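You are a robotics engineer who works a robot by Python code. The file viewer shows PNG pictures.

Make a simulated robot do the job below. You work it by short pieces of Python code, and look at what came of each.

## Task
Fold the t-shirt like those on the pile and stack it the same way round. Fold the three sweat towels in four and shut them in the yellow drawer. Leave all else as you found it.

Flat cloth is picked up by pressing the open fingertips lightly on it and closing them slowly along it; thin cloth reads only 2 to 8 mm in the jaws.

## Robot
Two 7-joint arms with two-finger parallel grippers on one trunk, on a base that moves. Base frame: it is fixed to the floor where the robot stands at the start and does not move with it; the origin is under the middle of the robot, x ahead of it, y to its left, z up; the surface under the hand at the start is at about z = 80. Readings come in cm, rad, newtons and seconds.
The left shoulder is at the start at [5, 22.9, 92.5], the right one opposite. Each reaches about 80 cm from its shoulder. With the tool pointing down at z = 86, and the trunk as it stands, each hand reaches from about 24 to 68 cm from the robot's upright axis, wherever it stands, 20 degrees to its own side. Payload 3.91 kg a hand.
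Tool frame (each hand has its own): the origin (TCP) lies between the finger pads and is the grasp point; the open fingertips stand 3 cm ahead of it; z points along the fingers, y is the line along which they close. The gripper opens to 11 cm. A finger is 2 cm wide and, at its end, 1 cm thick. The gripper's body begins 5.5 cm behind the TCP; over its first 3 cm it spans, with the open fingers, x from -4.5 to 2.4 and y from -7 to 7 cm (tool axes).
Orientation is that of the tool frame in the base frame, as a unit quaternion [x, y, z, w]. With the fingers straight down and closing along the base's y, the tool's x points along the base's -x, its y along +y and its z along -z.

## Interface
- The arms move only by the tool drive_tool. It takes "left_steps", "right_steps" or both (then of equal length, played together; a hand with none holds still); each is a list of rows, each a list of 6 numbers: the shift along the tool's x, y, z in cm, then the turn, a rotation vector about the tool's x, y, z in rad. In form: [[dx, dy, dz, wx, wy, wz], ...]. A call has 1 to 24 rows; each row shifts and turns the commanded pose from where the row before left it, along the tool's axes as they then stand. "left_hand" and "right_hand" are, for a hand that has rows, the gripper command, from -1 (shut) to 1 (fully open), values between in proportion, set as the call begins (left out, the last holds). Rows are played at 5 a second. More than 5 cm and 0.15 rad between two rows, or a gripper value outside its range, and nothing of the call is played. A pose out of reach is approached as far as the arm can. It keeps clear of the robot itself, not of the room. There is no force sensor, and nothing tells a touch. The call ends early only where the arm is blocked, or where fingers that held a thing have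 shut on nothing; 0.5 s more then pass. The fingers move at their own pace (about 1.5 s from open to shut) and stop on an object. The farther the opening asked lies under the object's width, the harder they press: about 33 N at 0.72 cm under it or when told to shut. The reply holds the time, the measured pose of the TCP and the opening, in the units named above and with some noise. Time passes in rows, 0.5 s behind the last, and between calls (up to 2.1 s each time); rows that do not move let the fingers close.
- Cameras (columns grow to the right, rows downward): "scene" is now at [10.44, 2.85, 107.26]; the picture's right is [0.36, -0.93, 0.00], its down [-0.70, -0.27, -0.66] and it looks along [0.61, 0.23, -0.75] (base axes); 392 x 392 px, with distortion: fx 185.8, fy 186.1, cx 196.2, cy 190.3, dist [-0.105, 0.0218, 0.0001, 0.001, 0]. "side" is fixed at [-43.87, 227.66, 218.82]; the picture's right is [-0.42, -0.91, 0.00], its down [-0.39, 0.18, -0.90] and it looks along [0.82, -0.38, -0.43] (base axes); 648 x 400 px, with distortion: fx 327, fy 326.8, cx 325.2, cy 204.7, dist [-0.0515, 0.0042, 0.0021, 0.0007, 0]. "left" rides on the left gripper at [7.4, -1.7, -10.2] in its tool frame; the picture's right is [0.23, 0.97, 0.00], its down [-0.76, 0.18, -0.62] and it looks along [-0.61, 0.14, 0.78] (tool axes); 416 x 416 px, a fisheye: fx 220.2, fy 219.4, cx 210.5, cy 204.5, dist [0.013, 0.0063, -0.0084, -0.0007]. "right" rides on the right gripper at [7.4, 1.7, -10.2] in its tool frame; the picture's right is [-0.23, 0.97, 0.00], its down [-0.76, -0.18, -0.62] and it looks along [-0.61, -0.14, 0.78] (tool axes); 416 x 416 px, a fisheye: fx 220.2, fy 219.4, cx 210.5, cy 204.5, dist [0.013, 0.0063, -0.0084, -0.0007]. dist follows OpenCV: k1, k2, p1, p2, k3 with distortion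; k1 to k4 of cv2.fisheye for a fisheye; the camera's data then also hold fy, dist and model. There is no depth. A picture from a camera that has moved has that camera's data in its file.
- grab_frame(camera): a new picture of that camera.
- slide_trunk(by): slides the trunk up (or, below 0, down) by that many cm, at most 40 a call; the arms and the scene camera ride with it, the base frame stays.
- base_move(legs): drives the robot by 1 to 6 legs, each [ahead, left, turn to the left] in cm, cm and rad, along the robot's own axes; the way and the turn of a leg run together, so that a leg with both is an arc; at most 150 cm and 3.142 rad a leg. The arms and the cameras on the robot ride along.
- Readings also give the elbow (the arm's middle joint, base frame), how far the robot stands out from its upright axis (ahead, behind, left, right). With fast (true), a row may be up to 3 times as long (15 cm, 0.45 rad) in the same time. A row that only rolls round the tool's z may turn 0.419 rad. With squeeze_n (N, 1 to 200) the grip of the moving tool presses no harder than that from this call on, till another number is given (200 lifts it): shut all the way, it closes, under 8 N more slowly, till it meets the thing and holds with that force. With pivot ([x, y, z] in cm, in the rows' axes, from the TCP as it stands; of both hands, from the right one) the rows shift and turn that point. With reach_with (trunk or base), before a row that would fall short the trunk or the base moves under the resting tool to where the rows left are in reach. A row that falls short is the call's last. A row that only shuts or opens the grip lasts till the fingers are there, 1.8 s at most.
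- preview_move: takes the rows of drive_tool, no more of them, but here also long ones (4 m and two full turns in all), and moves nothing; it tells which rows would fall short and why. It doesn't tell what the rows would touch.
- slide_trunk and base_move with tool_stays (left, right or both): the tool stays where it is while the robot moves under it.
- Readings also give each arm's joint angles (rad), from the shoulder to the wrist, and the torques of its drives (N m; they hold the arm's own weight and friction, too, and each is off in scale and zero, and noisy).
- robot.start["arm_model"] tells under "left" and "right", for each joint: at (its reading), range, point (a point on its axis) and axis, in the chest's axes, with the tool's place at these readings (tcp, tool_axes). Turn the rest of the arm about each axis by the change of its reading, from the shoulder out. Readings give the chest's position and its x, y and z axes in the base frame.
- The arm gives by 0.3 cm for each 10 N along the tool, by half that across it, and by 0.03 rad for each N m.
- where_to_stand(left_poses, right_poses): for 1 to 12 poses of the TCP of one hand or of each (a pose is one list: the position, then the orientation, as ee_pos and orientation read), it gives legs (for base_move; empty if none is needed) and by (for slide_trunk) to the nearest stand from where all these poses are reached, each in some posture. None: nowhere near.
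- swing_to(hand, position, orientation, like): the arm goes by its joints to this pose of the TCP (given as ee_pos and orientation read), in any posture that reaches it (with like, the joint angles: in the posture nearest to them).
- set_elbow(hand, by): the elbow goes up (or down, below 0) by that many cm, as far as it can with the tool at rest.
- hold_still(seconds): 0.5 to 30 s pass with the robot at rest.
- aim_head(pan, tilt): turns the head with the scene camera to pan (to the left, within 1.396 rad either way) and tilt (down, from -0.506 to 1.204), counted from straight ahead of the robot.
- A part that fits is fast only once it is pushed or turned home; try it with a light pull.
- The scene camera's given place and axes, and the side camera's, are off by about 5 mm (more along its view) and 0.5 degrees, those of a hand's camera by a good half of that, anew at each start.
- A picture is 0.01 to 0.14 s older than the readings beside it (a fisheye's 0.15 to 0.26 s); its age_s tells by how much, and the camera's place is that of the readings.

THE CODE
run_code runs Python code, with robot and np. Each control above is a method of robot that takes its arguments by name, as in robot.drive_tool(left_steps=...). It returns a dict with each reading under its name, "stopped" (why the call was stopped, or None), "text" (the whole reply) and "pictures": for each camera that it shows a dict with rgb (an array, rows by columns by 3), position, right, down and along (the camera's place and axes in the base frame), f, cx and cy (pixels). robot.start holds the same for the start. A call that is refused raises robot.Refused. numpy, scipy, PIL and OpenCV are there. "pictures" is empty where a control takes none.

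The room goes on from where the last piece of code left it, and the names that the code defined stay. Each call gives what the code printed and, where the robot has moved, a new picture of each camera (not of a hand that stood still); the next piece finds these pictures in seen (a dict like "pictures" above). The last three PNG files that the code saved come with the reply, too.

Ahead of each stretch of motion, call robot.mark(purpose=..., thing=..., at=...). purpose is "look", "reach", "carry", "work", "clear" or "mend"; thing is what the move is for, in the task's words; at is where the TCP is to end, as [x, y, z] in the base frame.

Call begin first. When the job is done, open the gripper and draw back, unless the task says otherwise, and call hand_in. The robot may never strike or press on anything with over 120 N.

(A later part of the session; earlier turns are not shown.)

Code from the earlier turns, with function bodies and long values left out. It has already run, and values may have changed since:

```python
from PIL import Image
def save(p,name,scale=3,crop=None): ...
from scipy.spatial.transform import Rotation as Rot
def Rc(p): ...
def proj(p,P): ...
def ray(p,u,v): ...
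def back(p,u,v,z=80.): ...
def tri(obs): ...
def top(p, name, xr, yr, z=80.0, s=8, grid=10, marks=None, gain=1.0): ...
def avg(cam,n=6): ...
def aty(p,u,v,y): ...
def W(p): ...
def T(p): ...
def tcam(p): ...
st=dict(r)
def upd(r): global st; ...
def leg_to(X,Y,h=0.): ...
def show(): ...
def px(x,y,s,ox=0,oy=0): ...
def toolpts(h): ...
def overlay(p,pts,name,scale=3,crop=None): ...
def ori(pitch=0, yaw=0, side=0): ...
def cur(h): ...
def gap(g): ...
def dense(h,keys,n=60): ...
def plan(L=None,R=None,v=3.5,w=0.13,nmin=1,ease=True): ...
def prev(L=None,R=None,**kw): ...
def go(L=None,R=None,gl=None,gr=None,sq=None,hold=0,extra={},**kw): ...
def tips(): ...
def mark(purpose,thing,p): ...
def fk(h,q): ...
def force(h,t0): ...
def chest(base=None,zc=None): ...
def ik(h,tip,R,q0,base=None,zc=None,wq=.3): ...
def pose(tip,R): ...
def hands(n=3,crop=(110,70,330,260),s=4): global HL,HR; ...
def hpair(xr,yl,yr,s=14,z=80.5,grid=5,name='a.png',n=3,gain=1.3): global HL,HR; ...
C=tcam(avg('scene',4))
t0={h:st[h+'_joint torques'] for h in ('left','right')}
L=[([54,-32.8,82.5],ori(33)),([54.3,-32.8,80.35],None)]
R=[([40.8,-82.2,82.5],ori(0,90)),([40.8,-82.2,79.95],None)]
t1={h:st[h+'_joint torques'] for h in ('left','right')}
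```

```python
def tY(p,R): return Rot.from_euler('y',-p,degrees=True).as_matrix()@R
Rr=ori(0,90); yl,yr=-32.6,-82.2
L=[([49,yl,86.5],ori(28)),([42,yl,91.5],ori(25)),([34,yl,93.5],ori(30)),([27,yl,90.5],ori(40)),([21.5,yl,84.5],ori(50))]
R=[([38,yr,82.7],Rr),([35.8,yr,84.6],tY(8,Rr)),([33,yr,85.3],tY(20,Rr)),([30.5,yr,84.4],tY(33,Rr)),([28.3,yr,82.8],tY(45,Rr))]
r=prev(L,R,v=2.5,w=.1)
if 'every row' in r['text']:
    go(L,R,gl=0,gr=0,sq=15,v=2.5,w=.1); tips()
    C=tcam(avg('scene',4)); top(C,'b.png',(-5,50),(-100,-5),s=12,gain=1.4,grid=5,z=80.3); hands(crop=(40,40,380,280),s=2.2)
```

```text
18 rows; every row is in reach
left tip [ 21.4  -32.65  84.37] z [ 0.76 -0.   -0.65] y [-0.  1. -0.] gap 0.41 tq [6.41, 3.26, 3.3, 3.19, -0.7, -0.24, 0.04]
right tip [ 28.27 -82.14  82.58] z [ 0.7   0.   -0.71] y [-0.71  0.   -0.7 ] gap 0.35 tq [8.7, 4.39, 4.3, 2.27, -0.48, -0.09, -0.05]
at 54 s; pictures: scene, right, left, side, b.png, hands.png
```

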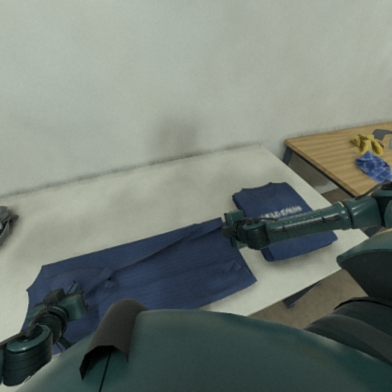

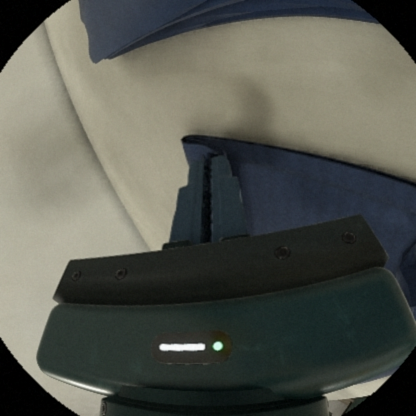

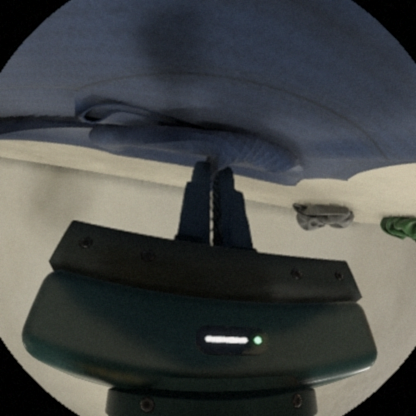

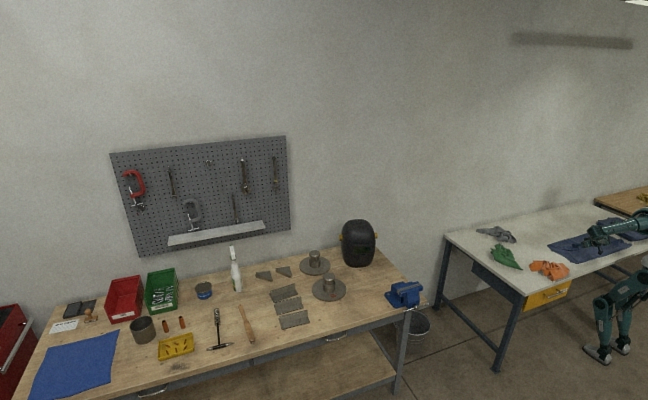

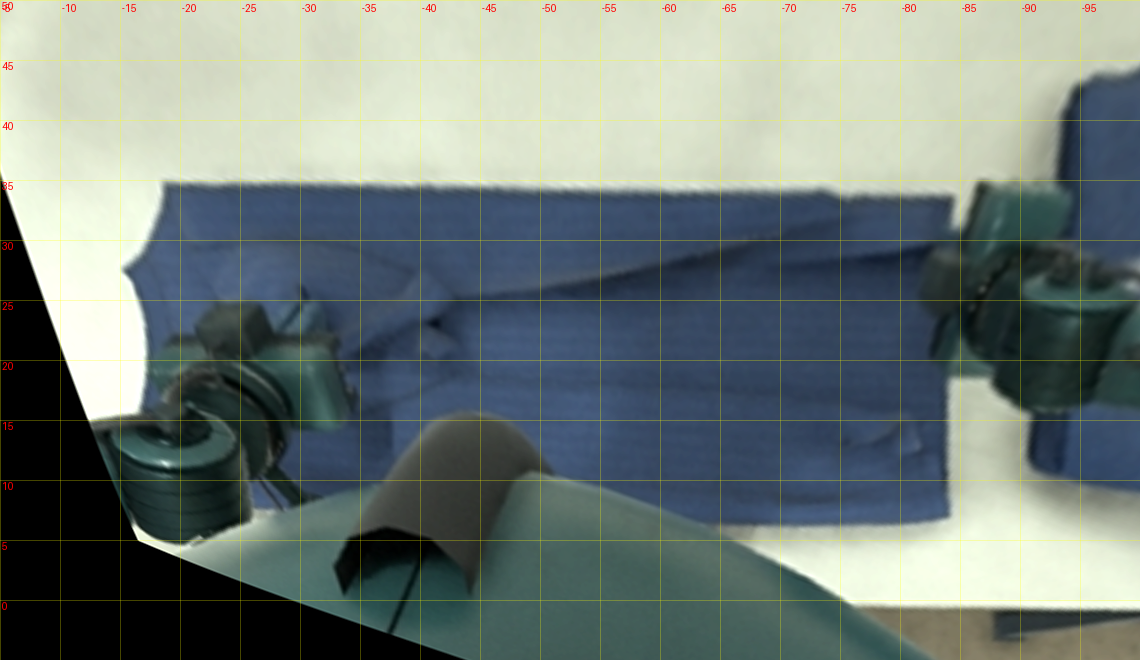

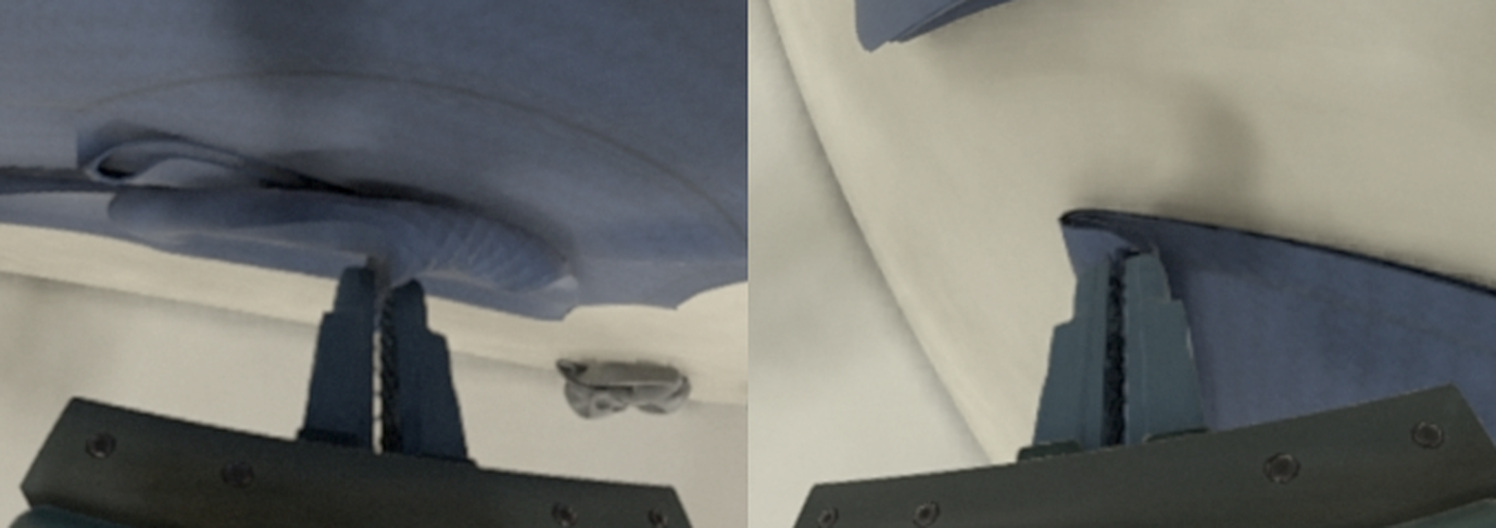

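```python
C=tcam(avg('scene',10)); 
def saveg(p,name,scale,crop,g=.7):
    save(p,name,scale,crop); I=Image.open(name); Image.fromarray((255*(np.asarray(I)/255.)**g).astype(np.uint8)).save(name)
saveg(C,'a.png',5,(10,190,280,340),.6)
```

```text
at 54 s; pictures: a.png
```

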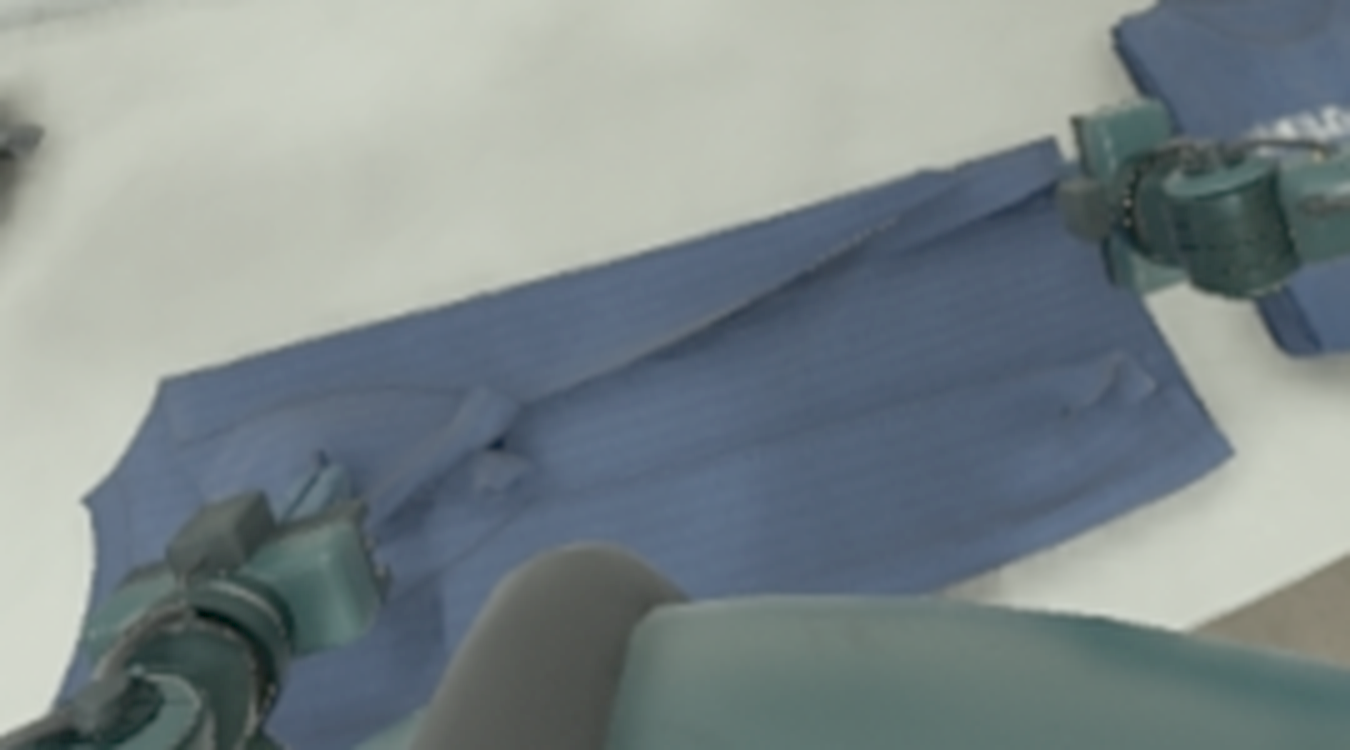

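```python
mark("clear","t-shirt far side",[22,-84,95])
go([([19.8,yl,84.2],ori(50))],[([27.5,yr,82.6],None)],nmin=2,ease=False)
go([([18.5,yl,84.2],ori(50))],[([26.3,yr,82.6],None)],gl=4,gr=3.5,nmin=4,ease=False)
L=[([16,-32,87],ori(40)),([20,-28,100],ori(5))]; R=[([23.5,yr,84.5],tY(40,Rr)),([20,-86,97],tY(5,Rr))]
r=prev(L,R)
if 'every row' in r['text']:
    go(L,R,gl=5,gr=5); show()
    C=tcam(avg('scene',8)); top(C,'b.png',(-5,50),(-100,-5),s=12,gain=1.4,grid=5,z=80.3); hpair((-3,42),(-58,-8),(-92,-50),gain=1.2)
```

```text
8 rows; every row is in reach
t 59.3 base [-17.7 -56. ] -0.001 chest z 122.4
left [ 19.64 -28.04 103.  ] z [ 0.09 -0.   -1.  ] y [ 0.01  1.   -0.  ] gap 5.01 elb [ -1.  -5. 123.] q [ 1.65  1.25 -1.68  2.21  1.5  -1.48  0.96]
right [ 19.72 -85.93 100.06] z [ 0.09 -0.01 -1.  ] y [-1.   -0.01 -0.09] gap 5.06 elb [  -2. -108.  122.] q [ 1.49  1.27 -1.61  2.18  1.42 -1.44 -0.66]
at 59 s; pictures: scene, right, left, side, b.png, a.png
```

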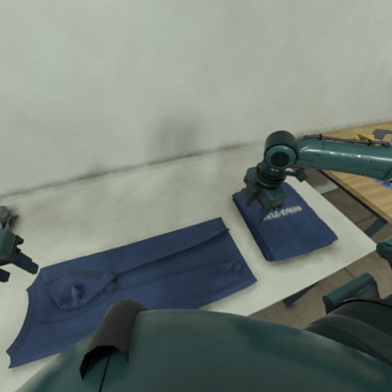

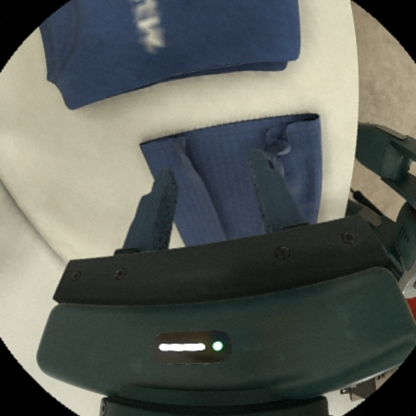

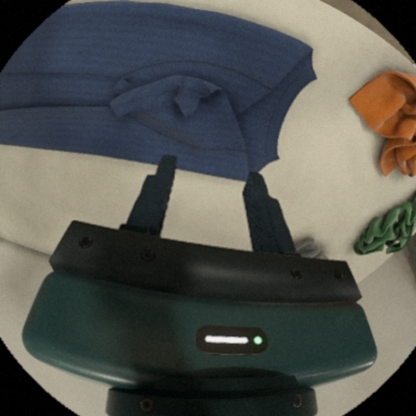

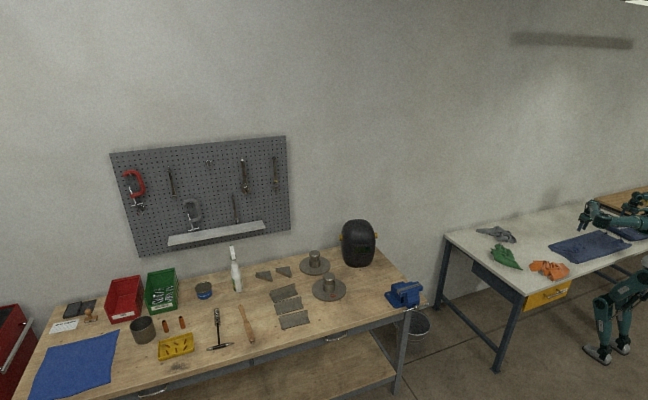

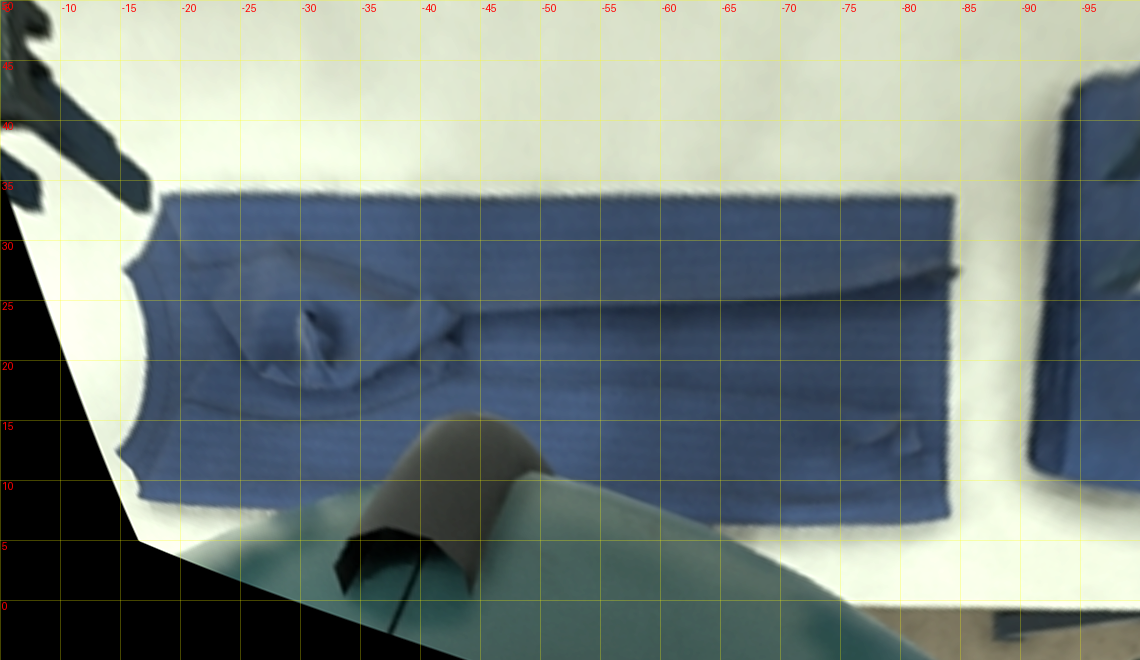

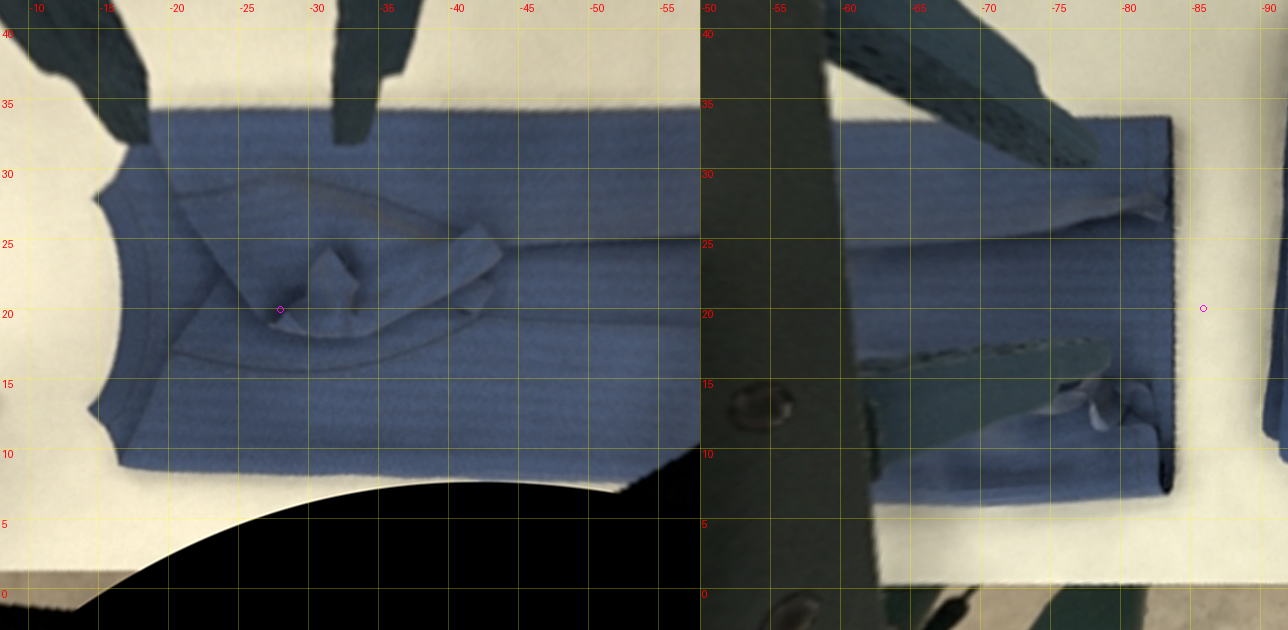

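```python
def sim(h,keys,base,zc=None,q=None,start=None):
    q=np.array(st[h+'_joint angles']) if q is None else q
    out=[]
    for tip,R in keys:
        q,e,er,el=ik(h,tip,R,q,base,zc); print(' ',h,np.round(tip,0),q.round(2),round(e,2),round(er,3),'elb',el.round(0))
    return q
for b1,b2 in [((-19,-72),(-19,-24))]:
    ql=sim('left',[([28,-60,97],ori(5)),([31,-81.6,90],ori(8)),([31,-81.6,80],ori(8)),([31,-72.5,96],ori(8))],b1)
    sim('left',[([31,-24.5,96],ori(8)),([31,-22,82.5],ori(5,0,-40))],b2,q=ql)
    qr=sim('right',[([15,-95,97],ori(0,45)),([9.5,-81.6,90],ori(0)),([9.5,-81.6,80],ori(0)),([9.5,-72.5,96],ori(0))],b1)
    sim('right',[([9.5,-24.5,96],ori(0)),([9.5,-22,82.5],ori(0,0,-40))],b2,q=qr)
print(ori(0,0,-40)[:,2])
# the same poses relative to where the base now stands
d=np.array([1.3,16,0]); d2=np.array([1.3,-32,0])
r=prev([(np.array([31,-81.6,90])+d,ori(8)),(np.array([31,-81.6,80])+d,None),(np.array([31,-72.5,96])+d,None),(np.array([31,-22,82.5])+d2,ori(5,0,-40))],
       [(np.array([9.5,-81.6,90])+d,ori(0)),(np.array([9.5,-81.6,80])+d,None),(np.array([9.5,-72.5,96])+d,None),(np.array([9.5,-22,82.5])+d2,ori(0,0,-40))],v=5,w=.15)
```

```text
left [ 28 -60  97] [ 1.56  0.6  -1.67  1.77  1.46 -1.44  1.18] 0.0 0.0 elb [ 13. -33. 122.]
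  left [ 31. -82.  90.] [ 1.42 -0.11 -1.72  1.1   1.36 -1.34  1.26] 0.0 0.0 elb [ 16. -55. 118.]
  left [ 31. -82.  80.] [ 1.24 -0.19 -1.81  0.88  1.28 -1.17  1.18] 0.0 0.0 elb [ 14. -57. 112.]
  left [ 31. -72.  96.] [ 1.54  0.2  -1.68  1.45  1.42 -1.41  1.27] 0.0 0.0 elb [ 17. -45. 121.]
  left [ 31. -24.  96.] [ 1.54  0.2  -1.68  1.45  1.42 -1.41  1.27] 0.0 0.0 elb [ 17.   3. 121.]
  left [ 31. -22.  82.] [ 1.    0.54 -1.45  1.39  1.63 -0.76  0.64] 0.0 0.0 elb [  9.  13. 108.]
  right [ 15 -95  97] [ 1.48  1.11 -1.6   2.28  1.47 -1.51  0.38] 0.0 0.0 elb [   1. -122.  121.]
  right [ 10. -82.  90.] [ 1.19  0.63 -1.61  2.29  1.17 -1.58  1.66] 0.0 0.0 elb [  10. -112.  113.]
  right [ 10. -82.  80.] [ 1.03  0.61 -1.76  2.1   0.93 -1.4   1.59] 0.0 0.0 elb [   9. -111.  108.]
  right [ 10. -72.  96.] [ 1.29  0.29 -1.49  2.14  1.35 -1.71  1.83] 0.0 0.0 elb [  15. -102.  114.]
  right [ 10. -24.  96.] [ 1.29  0.29 -1.49  2.14  1.35 -1.71  1.83] 0.0 0.0 elb [ 15. -54. 114.]
  right [ 10. -22.  82.] [ 1.13 -0.29 -1.93  1.3   1.31 -1.95  1.73] 0.0 0.0 elb [ 12. -36. 109.]
[ 0.         -0.64278761 -0.76604444]
23 rows; every row is in reach
at 59 s; pictures: scene, side
```

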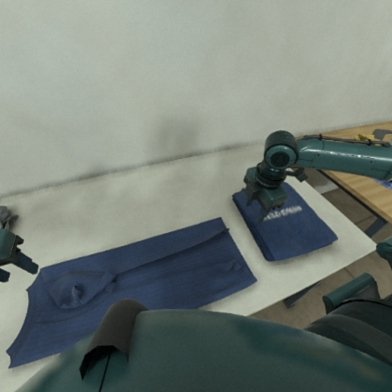

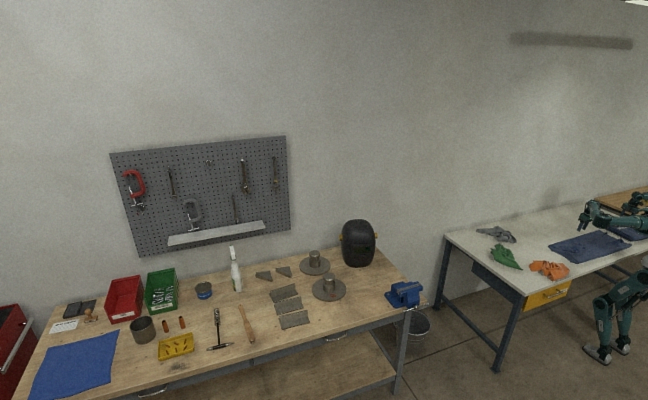

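```python
mark("reach","t-shirt hem",[9.5,-81.6,86])
upd(robot.base_move(legs=[leg_to(-19,-72)]))
L=[([29,-68,95],ori(7)),([31,-81.5,84],ori(8))]; R=[([12,-88,93],ori(0,25)),([9.6,-81.5,84],ori(0))]
r=prev(L,R)
if 'every row' in r['text']:
    go(L,R,gl=4,gr=4); show(); tips()
    hpair((3,39),(-92,-70),(-92,-70),s=25,z=80.4,grid=2); hands(s=3)
```

```text
15 rows; every row is in reach
t 64.6 base [-19.3 -71.9] -0.003 chest z 122.38
left [ 30.59 -81.38  86.97] z [ 0.14 -0.   -0.99] y [ 0.  1. -0.] gap 3.91 elb [ 15. -55. 114.] q [ 1.3  -0.13 -1.76  1.    1.29 -1.25  1.22]
right [  9.59 -81.38  86.95] z [ 0.  0. -1.] y [0. 1. 0.] gap 4.0 elb [   9. -111.  110.] q [ 1.1   0.61 -1.71  2.17  1.02 -1.47  1.62]
left tip [ 31.01 -81.39  84.  ] z [ 0.14 -0.   -0.99] y [ 0.  1. -0.] gap 3.91 tq [14.72, -1.08, 4.37, 0.98, -0.16, 0.15, 0.05]
right tip [  9.59 -81.38  83.95] z [ 0.  0. -1.] y [0. 1. 0.] gap 4.0 tq [9.51, 0.68, 4.44, 2.99, -0.01, 0.01, -0.11]
at 65 s; pictures: scene, right, left, side, a.png, hands.png
```

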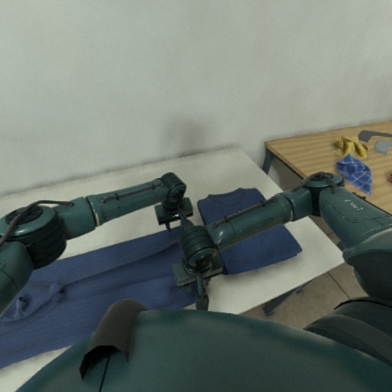

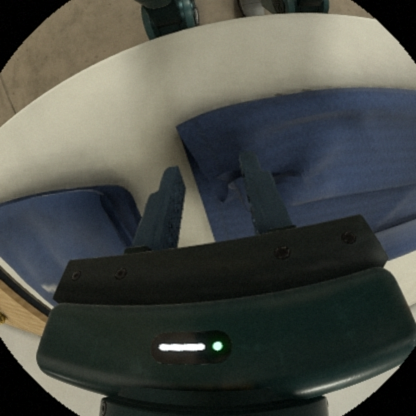

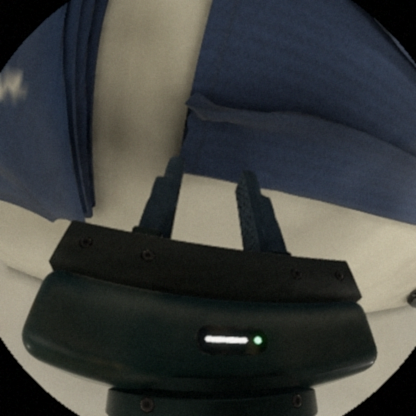

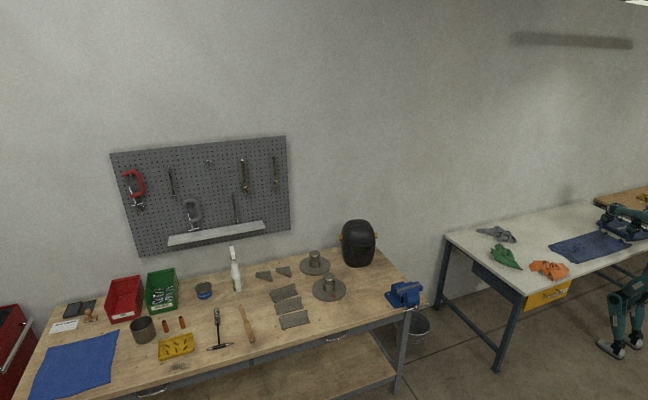

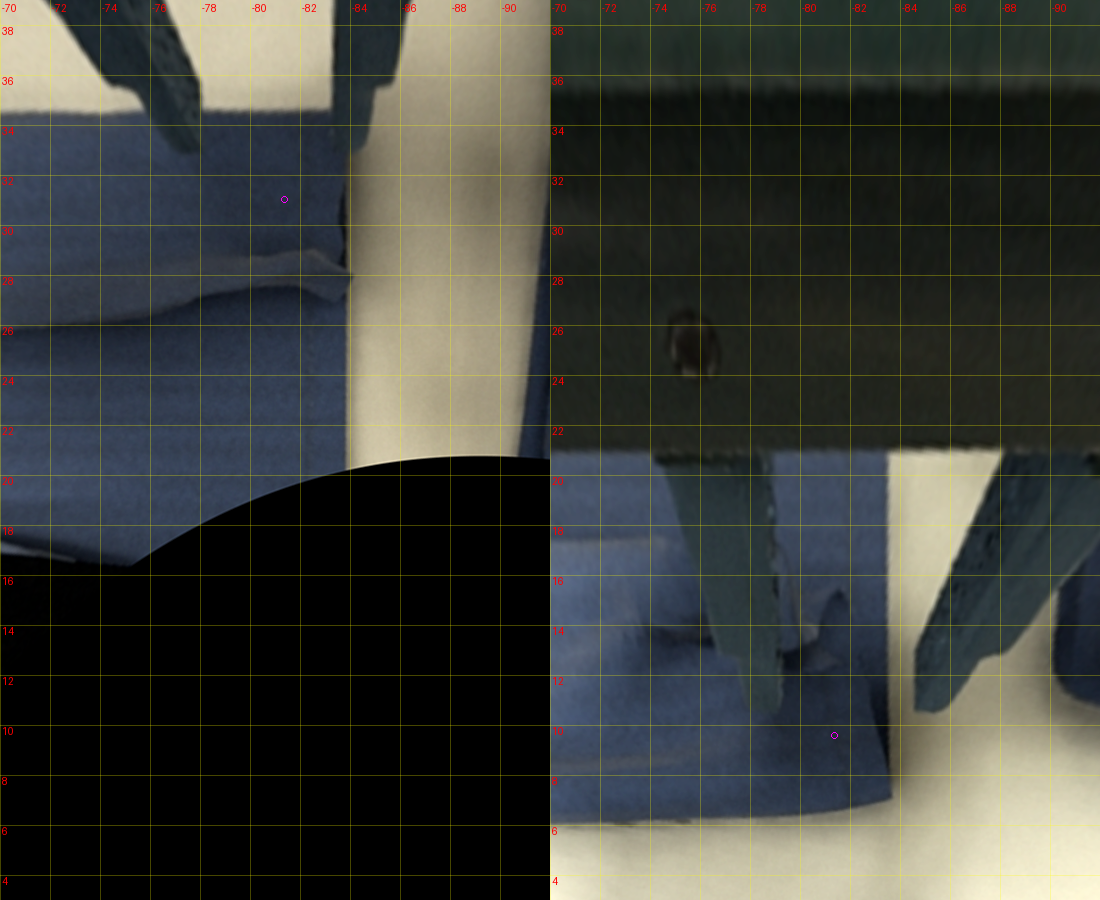

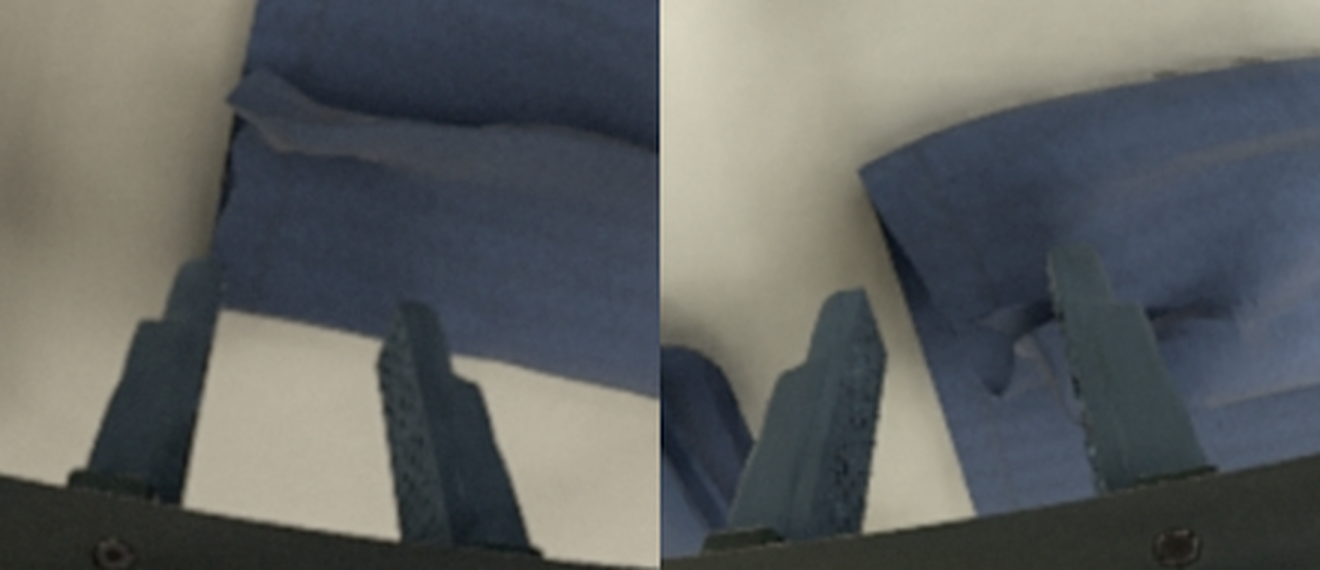

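```python
t0={h:st[h+'_joint torques'] for h in ('left','right')}
go([([31.5,-81.8,80.15],ori(8,0,4))],[([9.3,-81.7,79.9],ori(0,0,4))],v=1.2); tips(); print(force('left',t0['left']),force('right',t0['right']))
mark("work","t-shirt hem",[9.3,-80,83])
rows=[[0,.27,0,0,0,0]]*6+[[0]*6]*4
upd(robot.drive_tool(left_steps=rows,right_steps=rows,left_hand=-1,right_hand=-1,squeeze_n=7)); tips()
hands(s=3)
```

```text
left tip [ 31.44 -81.83  80.67] z [ 0.14  0.07 -0.99] y [-0.    1.    0.07] gap 3.89 tq [10.33, -2.01, 2.1, 0.22, -0.06, 0.29, -0.02]
right tip [  9.31 -81.66  80.17] z [ 0.    0.07 -1.  ] y [-0.    1.    0.07] gap 4.0 tq [6.52, 1.25, 2.95, 1.88, 0.0, 0.06, -0.05]
[-1.2  2.7 11.1] [ 0.9 -0.6  8.5]
left tip [ 31.48 -80.15  80.62] z [ 0.14  0.07 -0.99] y [-0.    1.    0.07] gap 1.01 tq [12.0, -1.55, 2.52, 0.63, -0.03, 0.43, 0.06]
right tip [  9.27 -80.06  80.27] z [ 0.    0.07 -1.  ] y [-0.01  1.    0.07] gap 0.99 tq [7.76, 1.0, 2.74, 1.78, -0.08, -0.14, 0.01]
at 69 s; pictures: scene, right, left, side, hands.png
```

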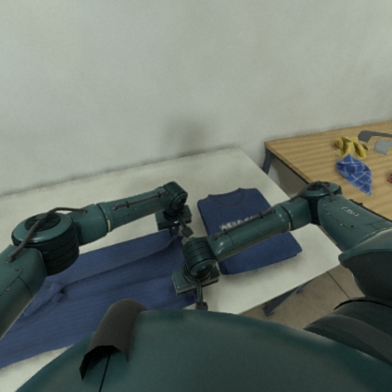

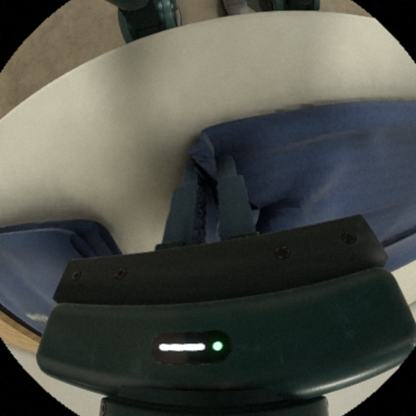

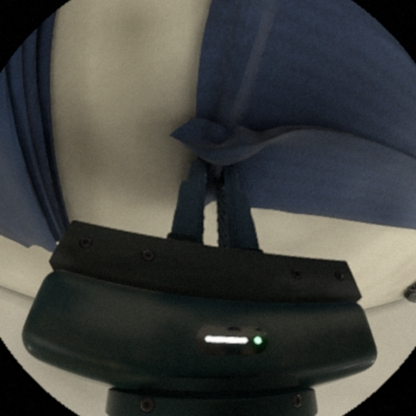

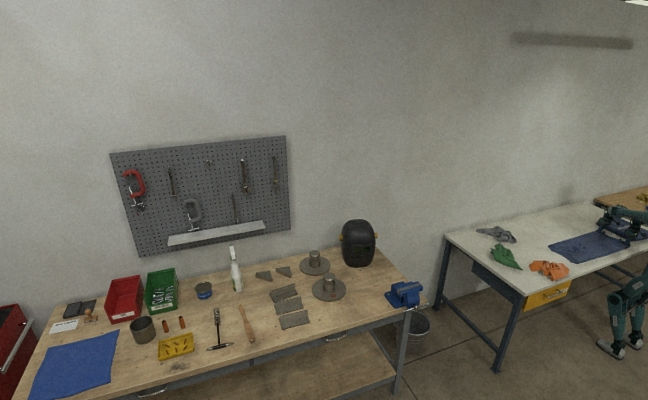

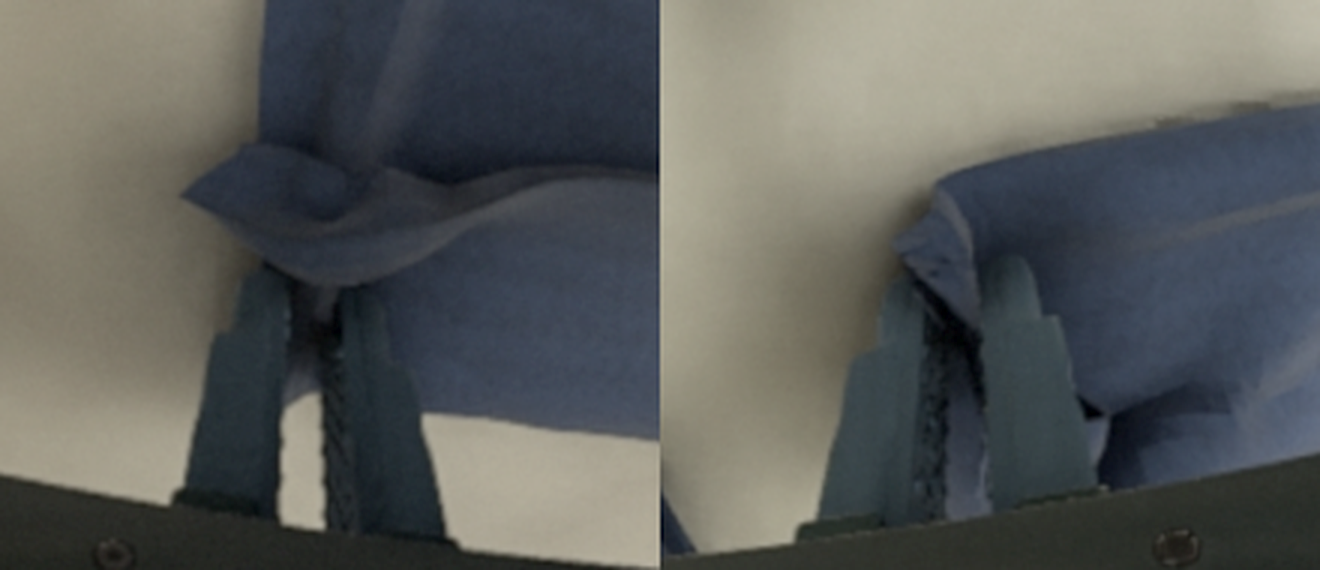

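```python
mark("work","t-shirt hem to collar",[9.5,-24,85])
go([([31.4,-79.8,81.3],None)],[([9.3,-79.7,81],None)],gl=0,gr=0,sq=20,nmin=3,ease=False)
L=[([31.4,-77,88],ori(8)),([31.4,-71.5,95],ori(8))]; R=[([9.3,-77,88],ori(0)),([9.3,-71.5,95],ori(0))]
go(L,R,v=2.5); tips()
if min(st['left_finger_gap'],st['right_finger_gap'])>0.3:
    upd(robot.base_move(legs=[leg_to(-19.3,-71.9+45)])); show(); tips()
    C=tcam(avg('scene',4)); top(C,'b.png',(-5,50),(-90,5),s=12,gain=1.4,grid=5,z=80.5); hands(crop=(0,0,416,280),s=1.8)
```

```text
left tip [ 31.33 -71.4   95.07] z [ 0.14  0.01 -0.99] y [-0.01  1.    0.  ] gap 0.64 tq [14.56, -0.36, 5.62, -0.1, -0.09, 0.02, -0.02]
right tip [  9.38 -71.4   94.99] z [-0.01 -0.   -1.  ] y [-0.  1. -0.] gap 0.62 tq [10.6, 0.04, 5.38, 1.65, 0.06, -0.02, -0.13]
t 76.9 base [-18.8 -27. ] -0.001 chest z 122.33
left [ 31.04 -26.67  97.98] z [ 0.14  0.01 -0.99] y [-0.01  1.    0.  ] gap 0.64 elb [ 17.   1. 121.] q [ 1.52  0.23 -1.68  1.46  1.4  -1.4   1.26]
right [  9.53 -26.66  97.94] z [-0.01  0.   -1.  ] y [-0.  1.  0.] gap 0.62 elb [ 15. -56. 113.] q [ 1.28  0.25 -1.51  2.1   1.32 -1.7   1.82]
left tip [ 31.47 -26.66  95.01] z [ 0.14  0.01 -0.99] y [-0.01  1.    0.  ] gap 0.64 tq [14.96, -0.04, 5.81, -0.06, -0.12, -0.03, 0.02]
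right tip [  9.5  -26.65  94.94] z [-0.01  0.   -1.  ] y [-0.  1.  0.] gap 0.62 tq [9.89, -0.5, 5.26, 1.57, 0.02, 0.06, -0.03]
at 77 s; pictures: scene, right, left, side, b.png, hands.png
```

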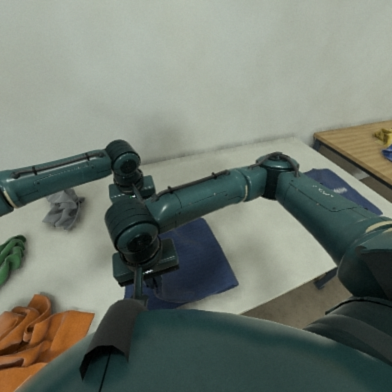

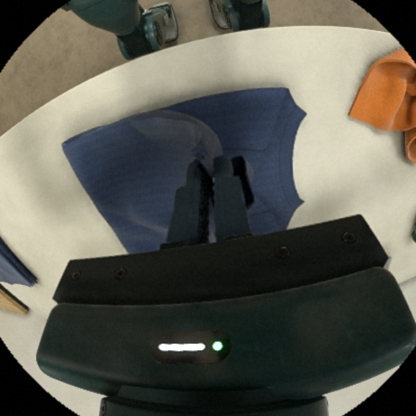

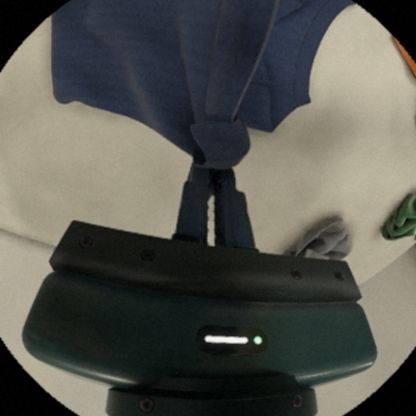

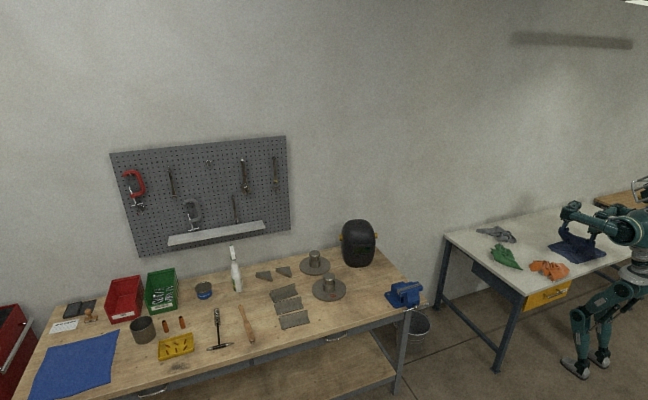

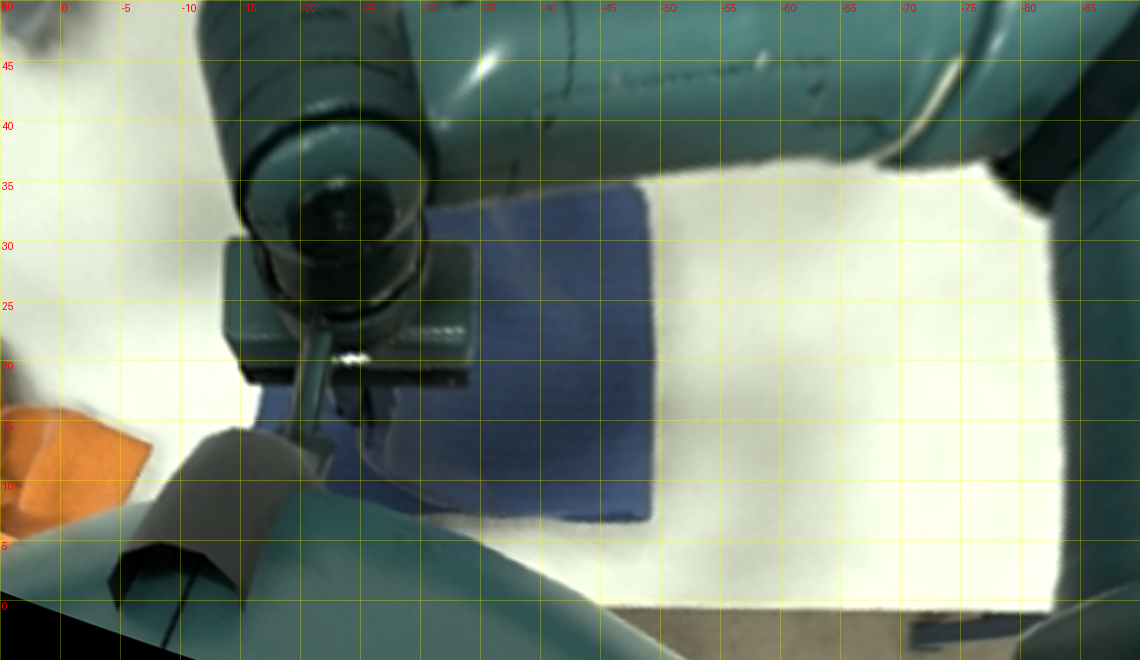

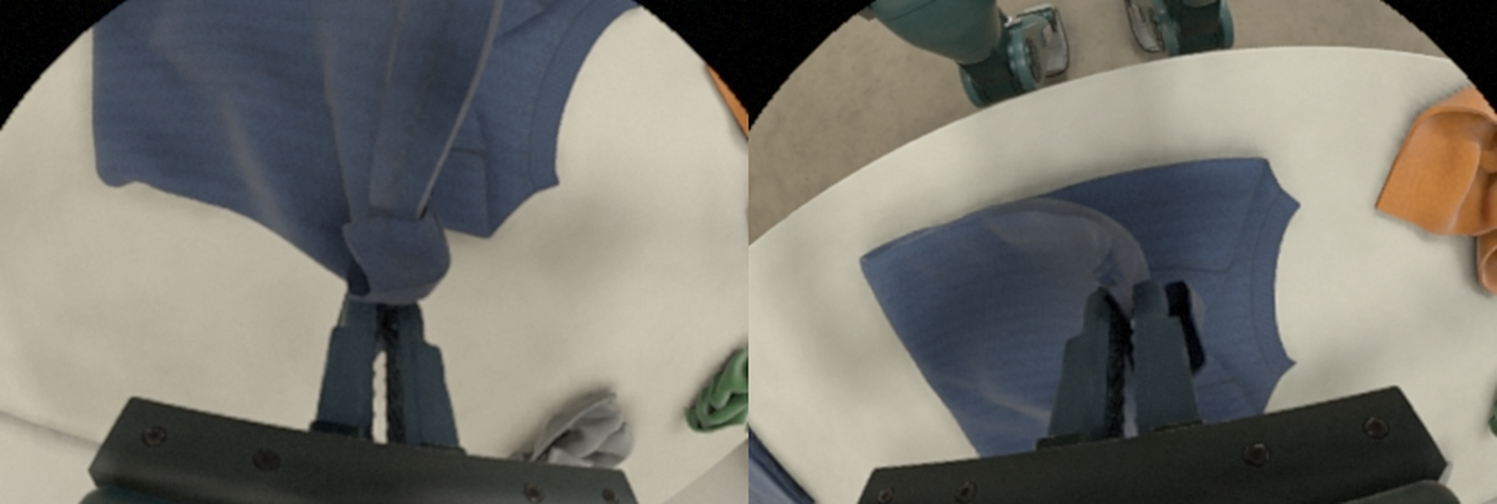

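```python
L=[([31.6,-23,89],ori(6,0,-22)),([31.6,-21.3,83.2],ori(5,0,-42))]; R=[([9.7,-23,89],ori(0,0,-20)),([9.7,-21.3,83.2],ori(0,0,-38))]
r=prev(L,R,v=2,w=.1)
if 'every row' in r['text']:
    go(L,R,v=2,w=.1); tips()
    hpair((0,40),(-55,-8),(-55,-8),s=14,z=80.6); hands(crop=(0,0,416,280),s=1.8)
```

```text
9 rows; every row is in reach
left tip [ 31.62 -21.23  83.23] z [ 0.09 -0.67 -0.74] y [-0.    0.74 -0.67] gap 0.57 tq [13.18, 1.31, 5.06, 2.13, 0.36, 0.41, 0.07]
right tip [  9.72 -21.25  83.23] z [-0.   -0.62 -0.79] y [ 0.    0.79 -0.62] gap 0.55 tq [9.36, -3.94, 4.07, 1.37, 0.15, -0.58, 0.04]
at 80 s; pictures: scene, right, left, side, a.png, hands.png
```

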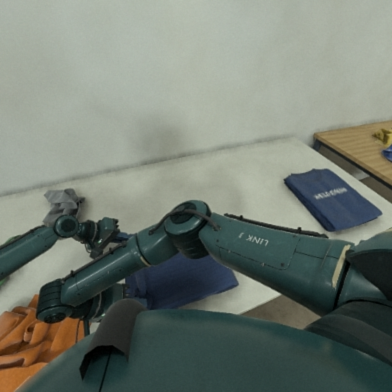

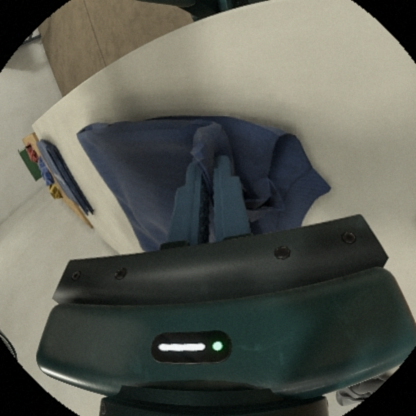

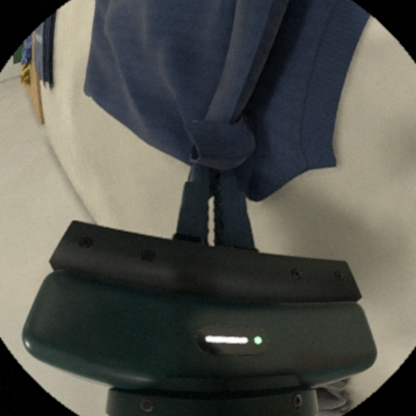

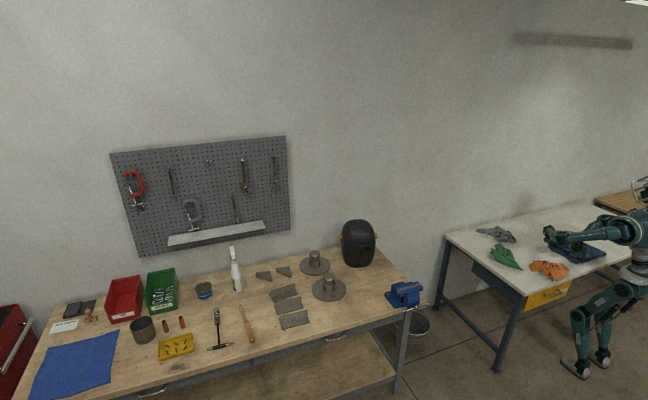

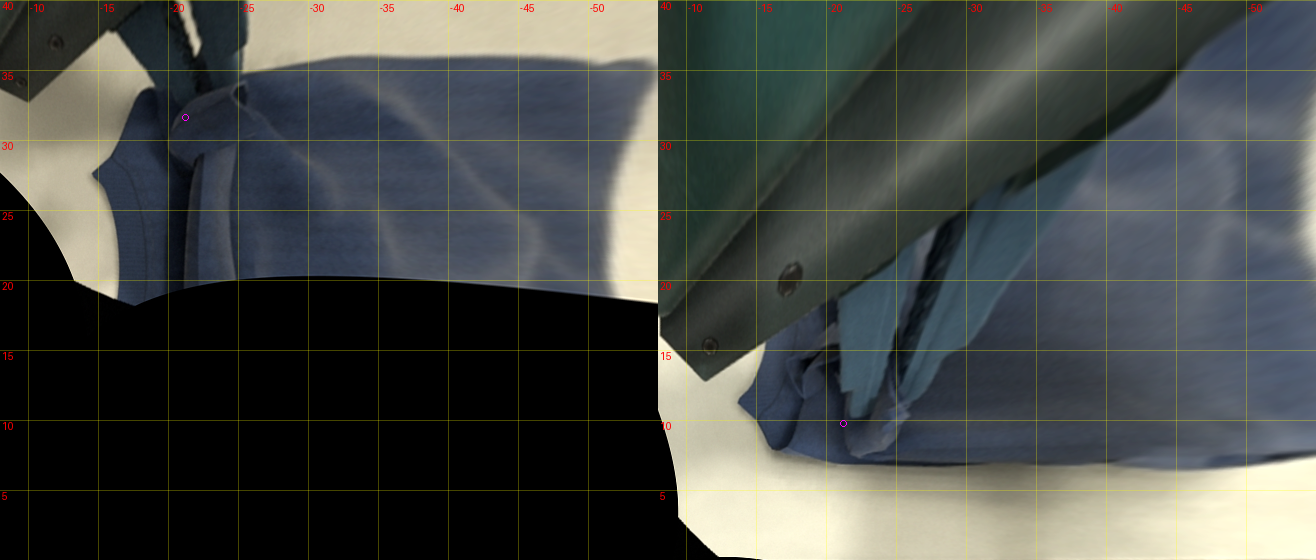

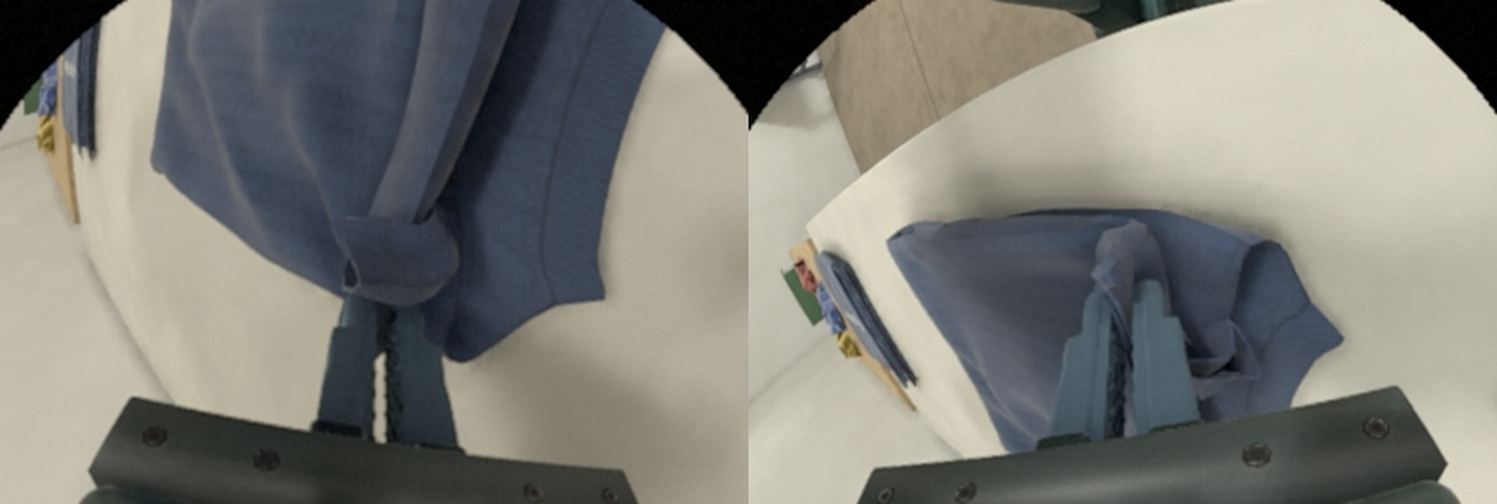

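```python
mark("clear","t-shirt hem",[9.7,-20,95])
go([([31.6,-19.3,83.1],None)],[([9.7,-19.6,83.1],None)],gl=4,gr=4,nmin=4,ease=False)
L=[([31.6,-17.5,86],ori(5,0,-33)),([32,-28,97],ori(8))]; R=[([9.7,-18,86],ori(0,0,-30)),([10,-32,97],ori(0))]
r=prev(L,R)
if 'every row' in r['text']:
    go(L,R,gl=5,gr=5); show()
    hpair((0,40),(-55,-8),(-55,-8),s=14,z=81); hands(crop=(0,0,416,280),s=1.8)
```

```text
9 rows; right hand would fall short: row 1 (row 1: the arm would meet the robot's body; short by 1.6 cm and 0.035 rad; another posture of the arm reaches the last pose; with reach_with the robot looks for a place from which the rows are in reach)
at 81 s; pictures: scene, right, left, side
```

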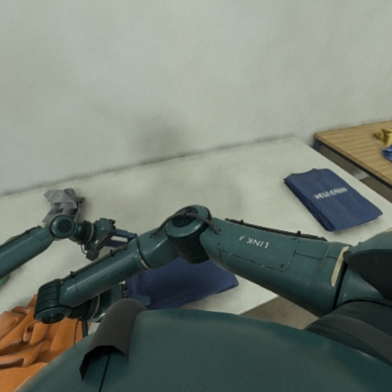

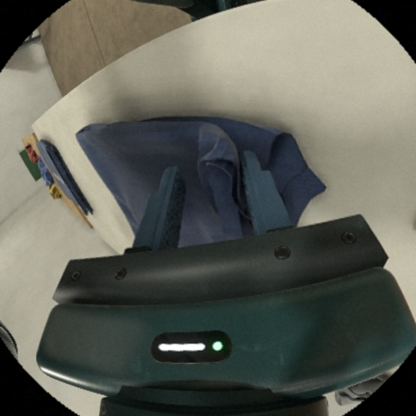

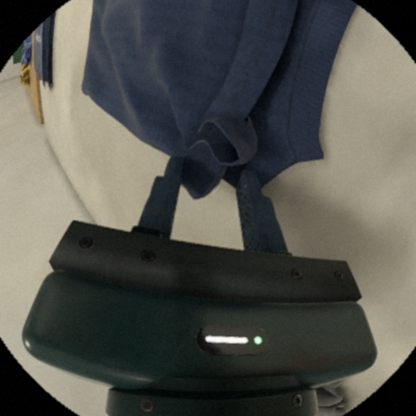

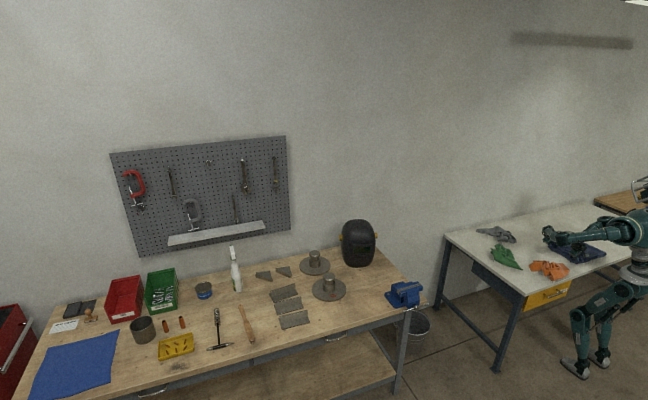

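```python
L=[([31.6,-16.5,85],ori(5,0,-33)),([32,-28,97],ori(8))]; R=[([10.2,-20,87],ori(0,0,-25)),([10,-32,97],ori(0))]
r=prev(L,R)
if 'every row' in r['text']:
    go(L,R,gl=5,gr=5); show()
    hpair((0,40),(-55,-8),(-55,-8),s=14,z=81); hands(crop=(0,0,416,280),s=1.8)
```

```text
9 rows; every row is in reach
t 83.1 base [-18.8 -27. ] -0.001 chest z 122.26
left [ 31.59 -27.95  99.97] z [ 0.14 -0.   -0.99] y [ 0.  1. -0.] gap 4.99 elb [ 17.  -0. 121.] q [ 1.54  0.19 -1.64  1.41  1.42 -1.44  1.24]
right [  9.97 -31.96 100.03] z [ 0. -0. -1.] y [-0.01  1.   -0.  ] gap 4.97 elb [ 14. -62. 118.] q [ 1.4   0.44 -1.54  2.24  1.42 -1.64  1.78]
at 83 s; pictures: scene, right, left, side, a.png, hands.png
```

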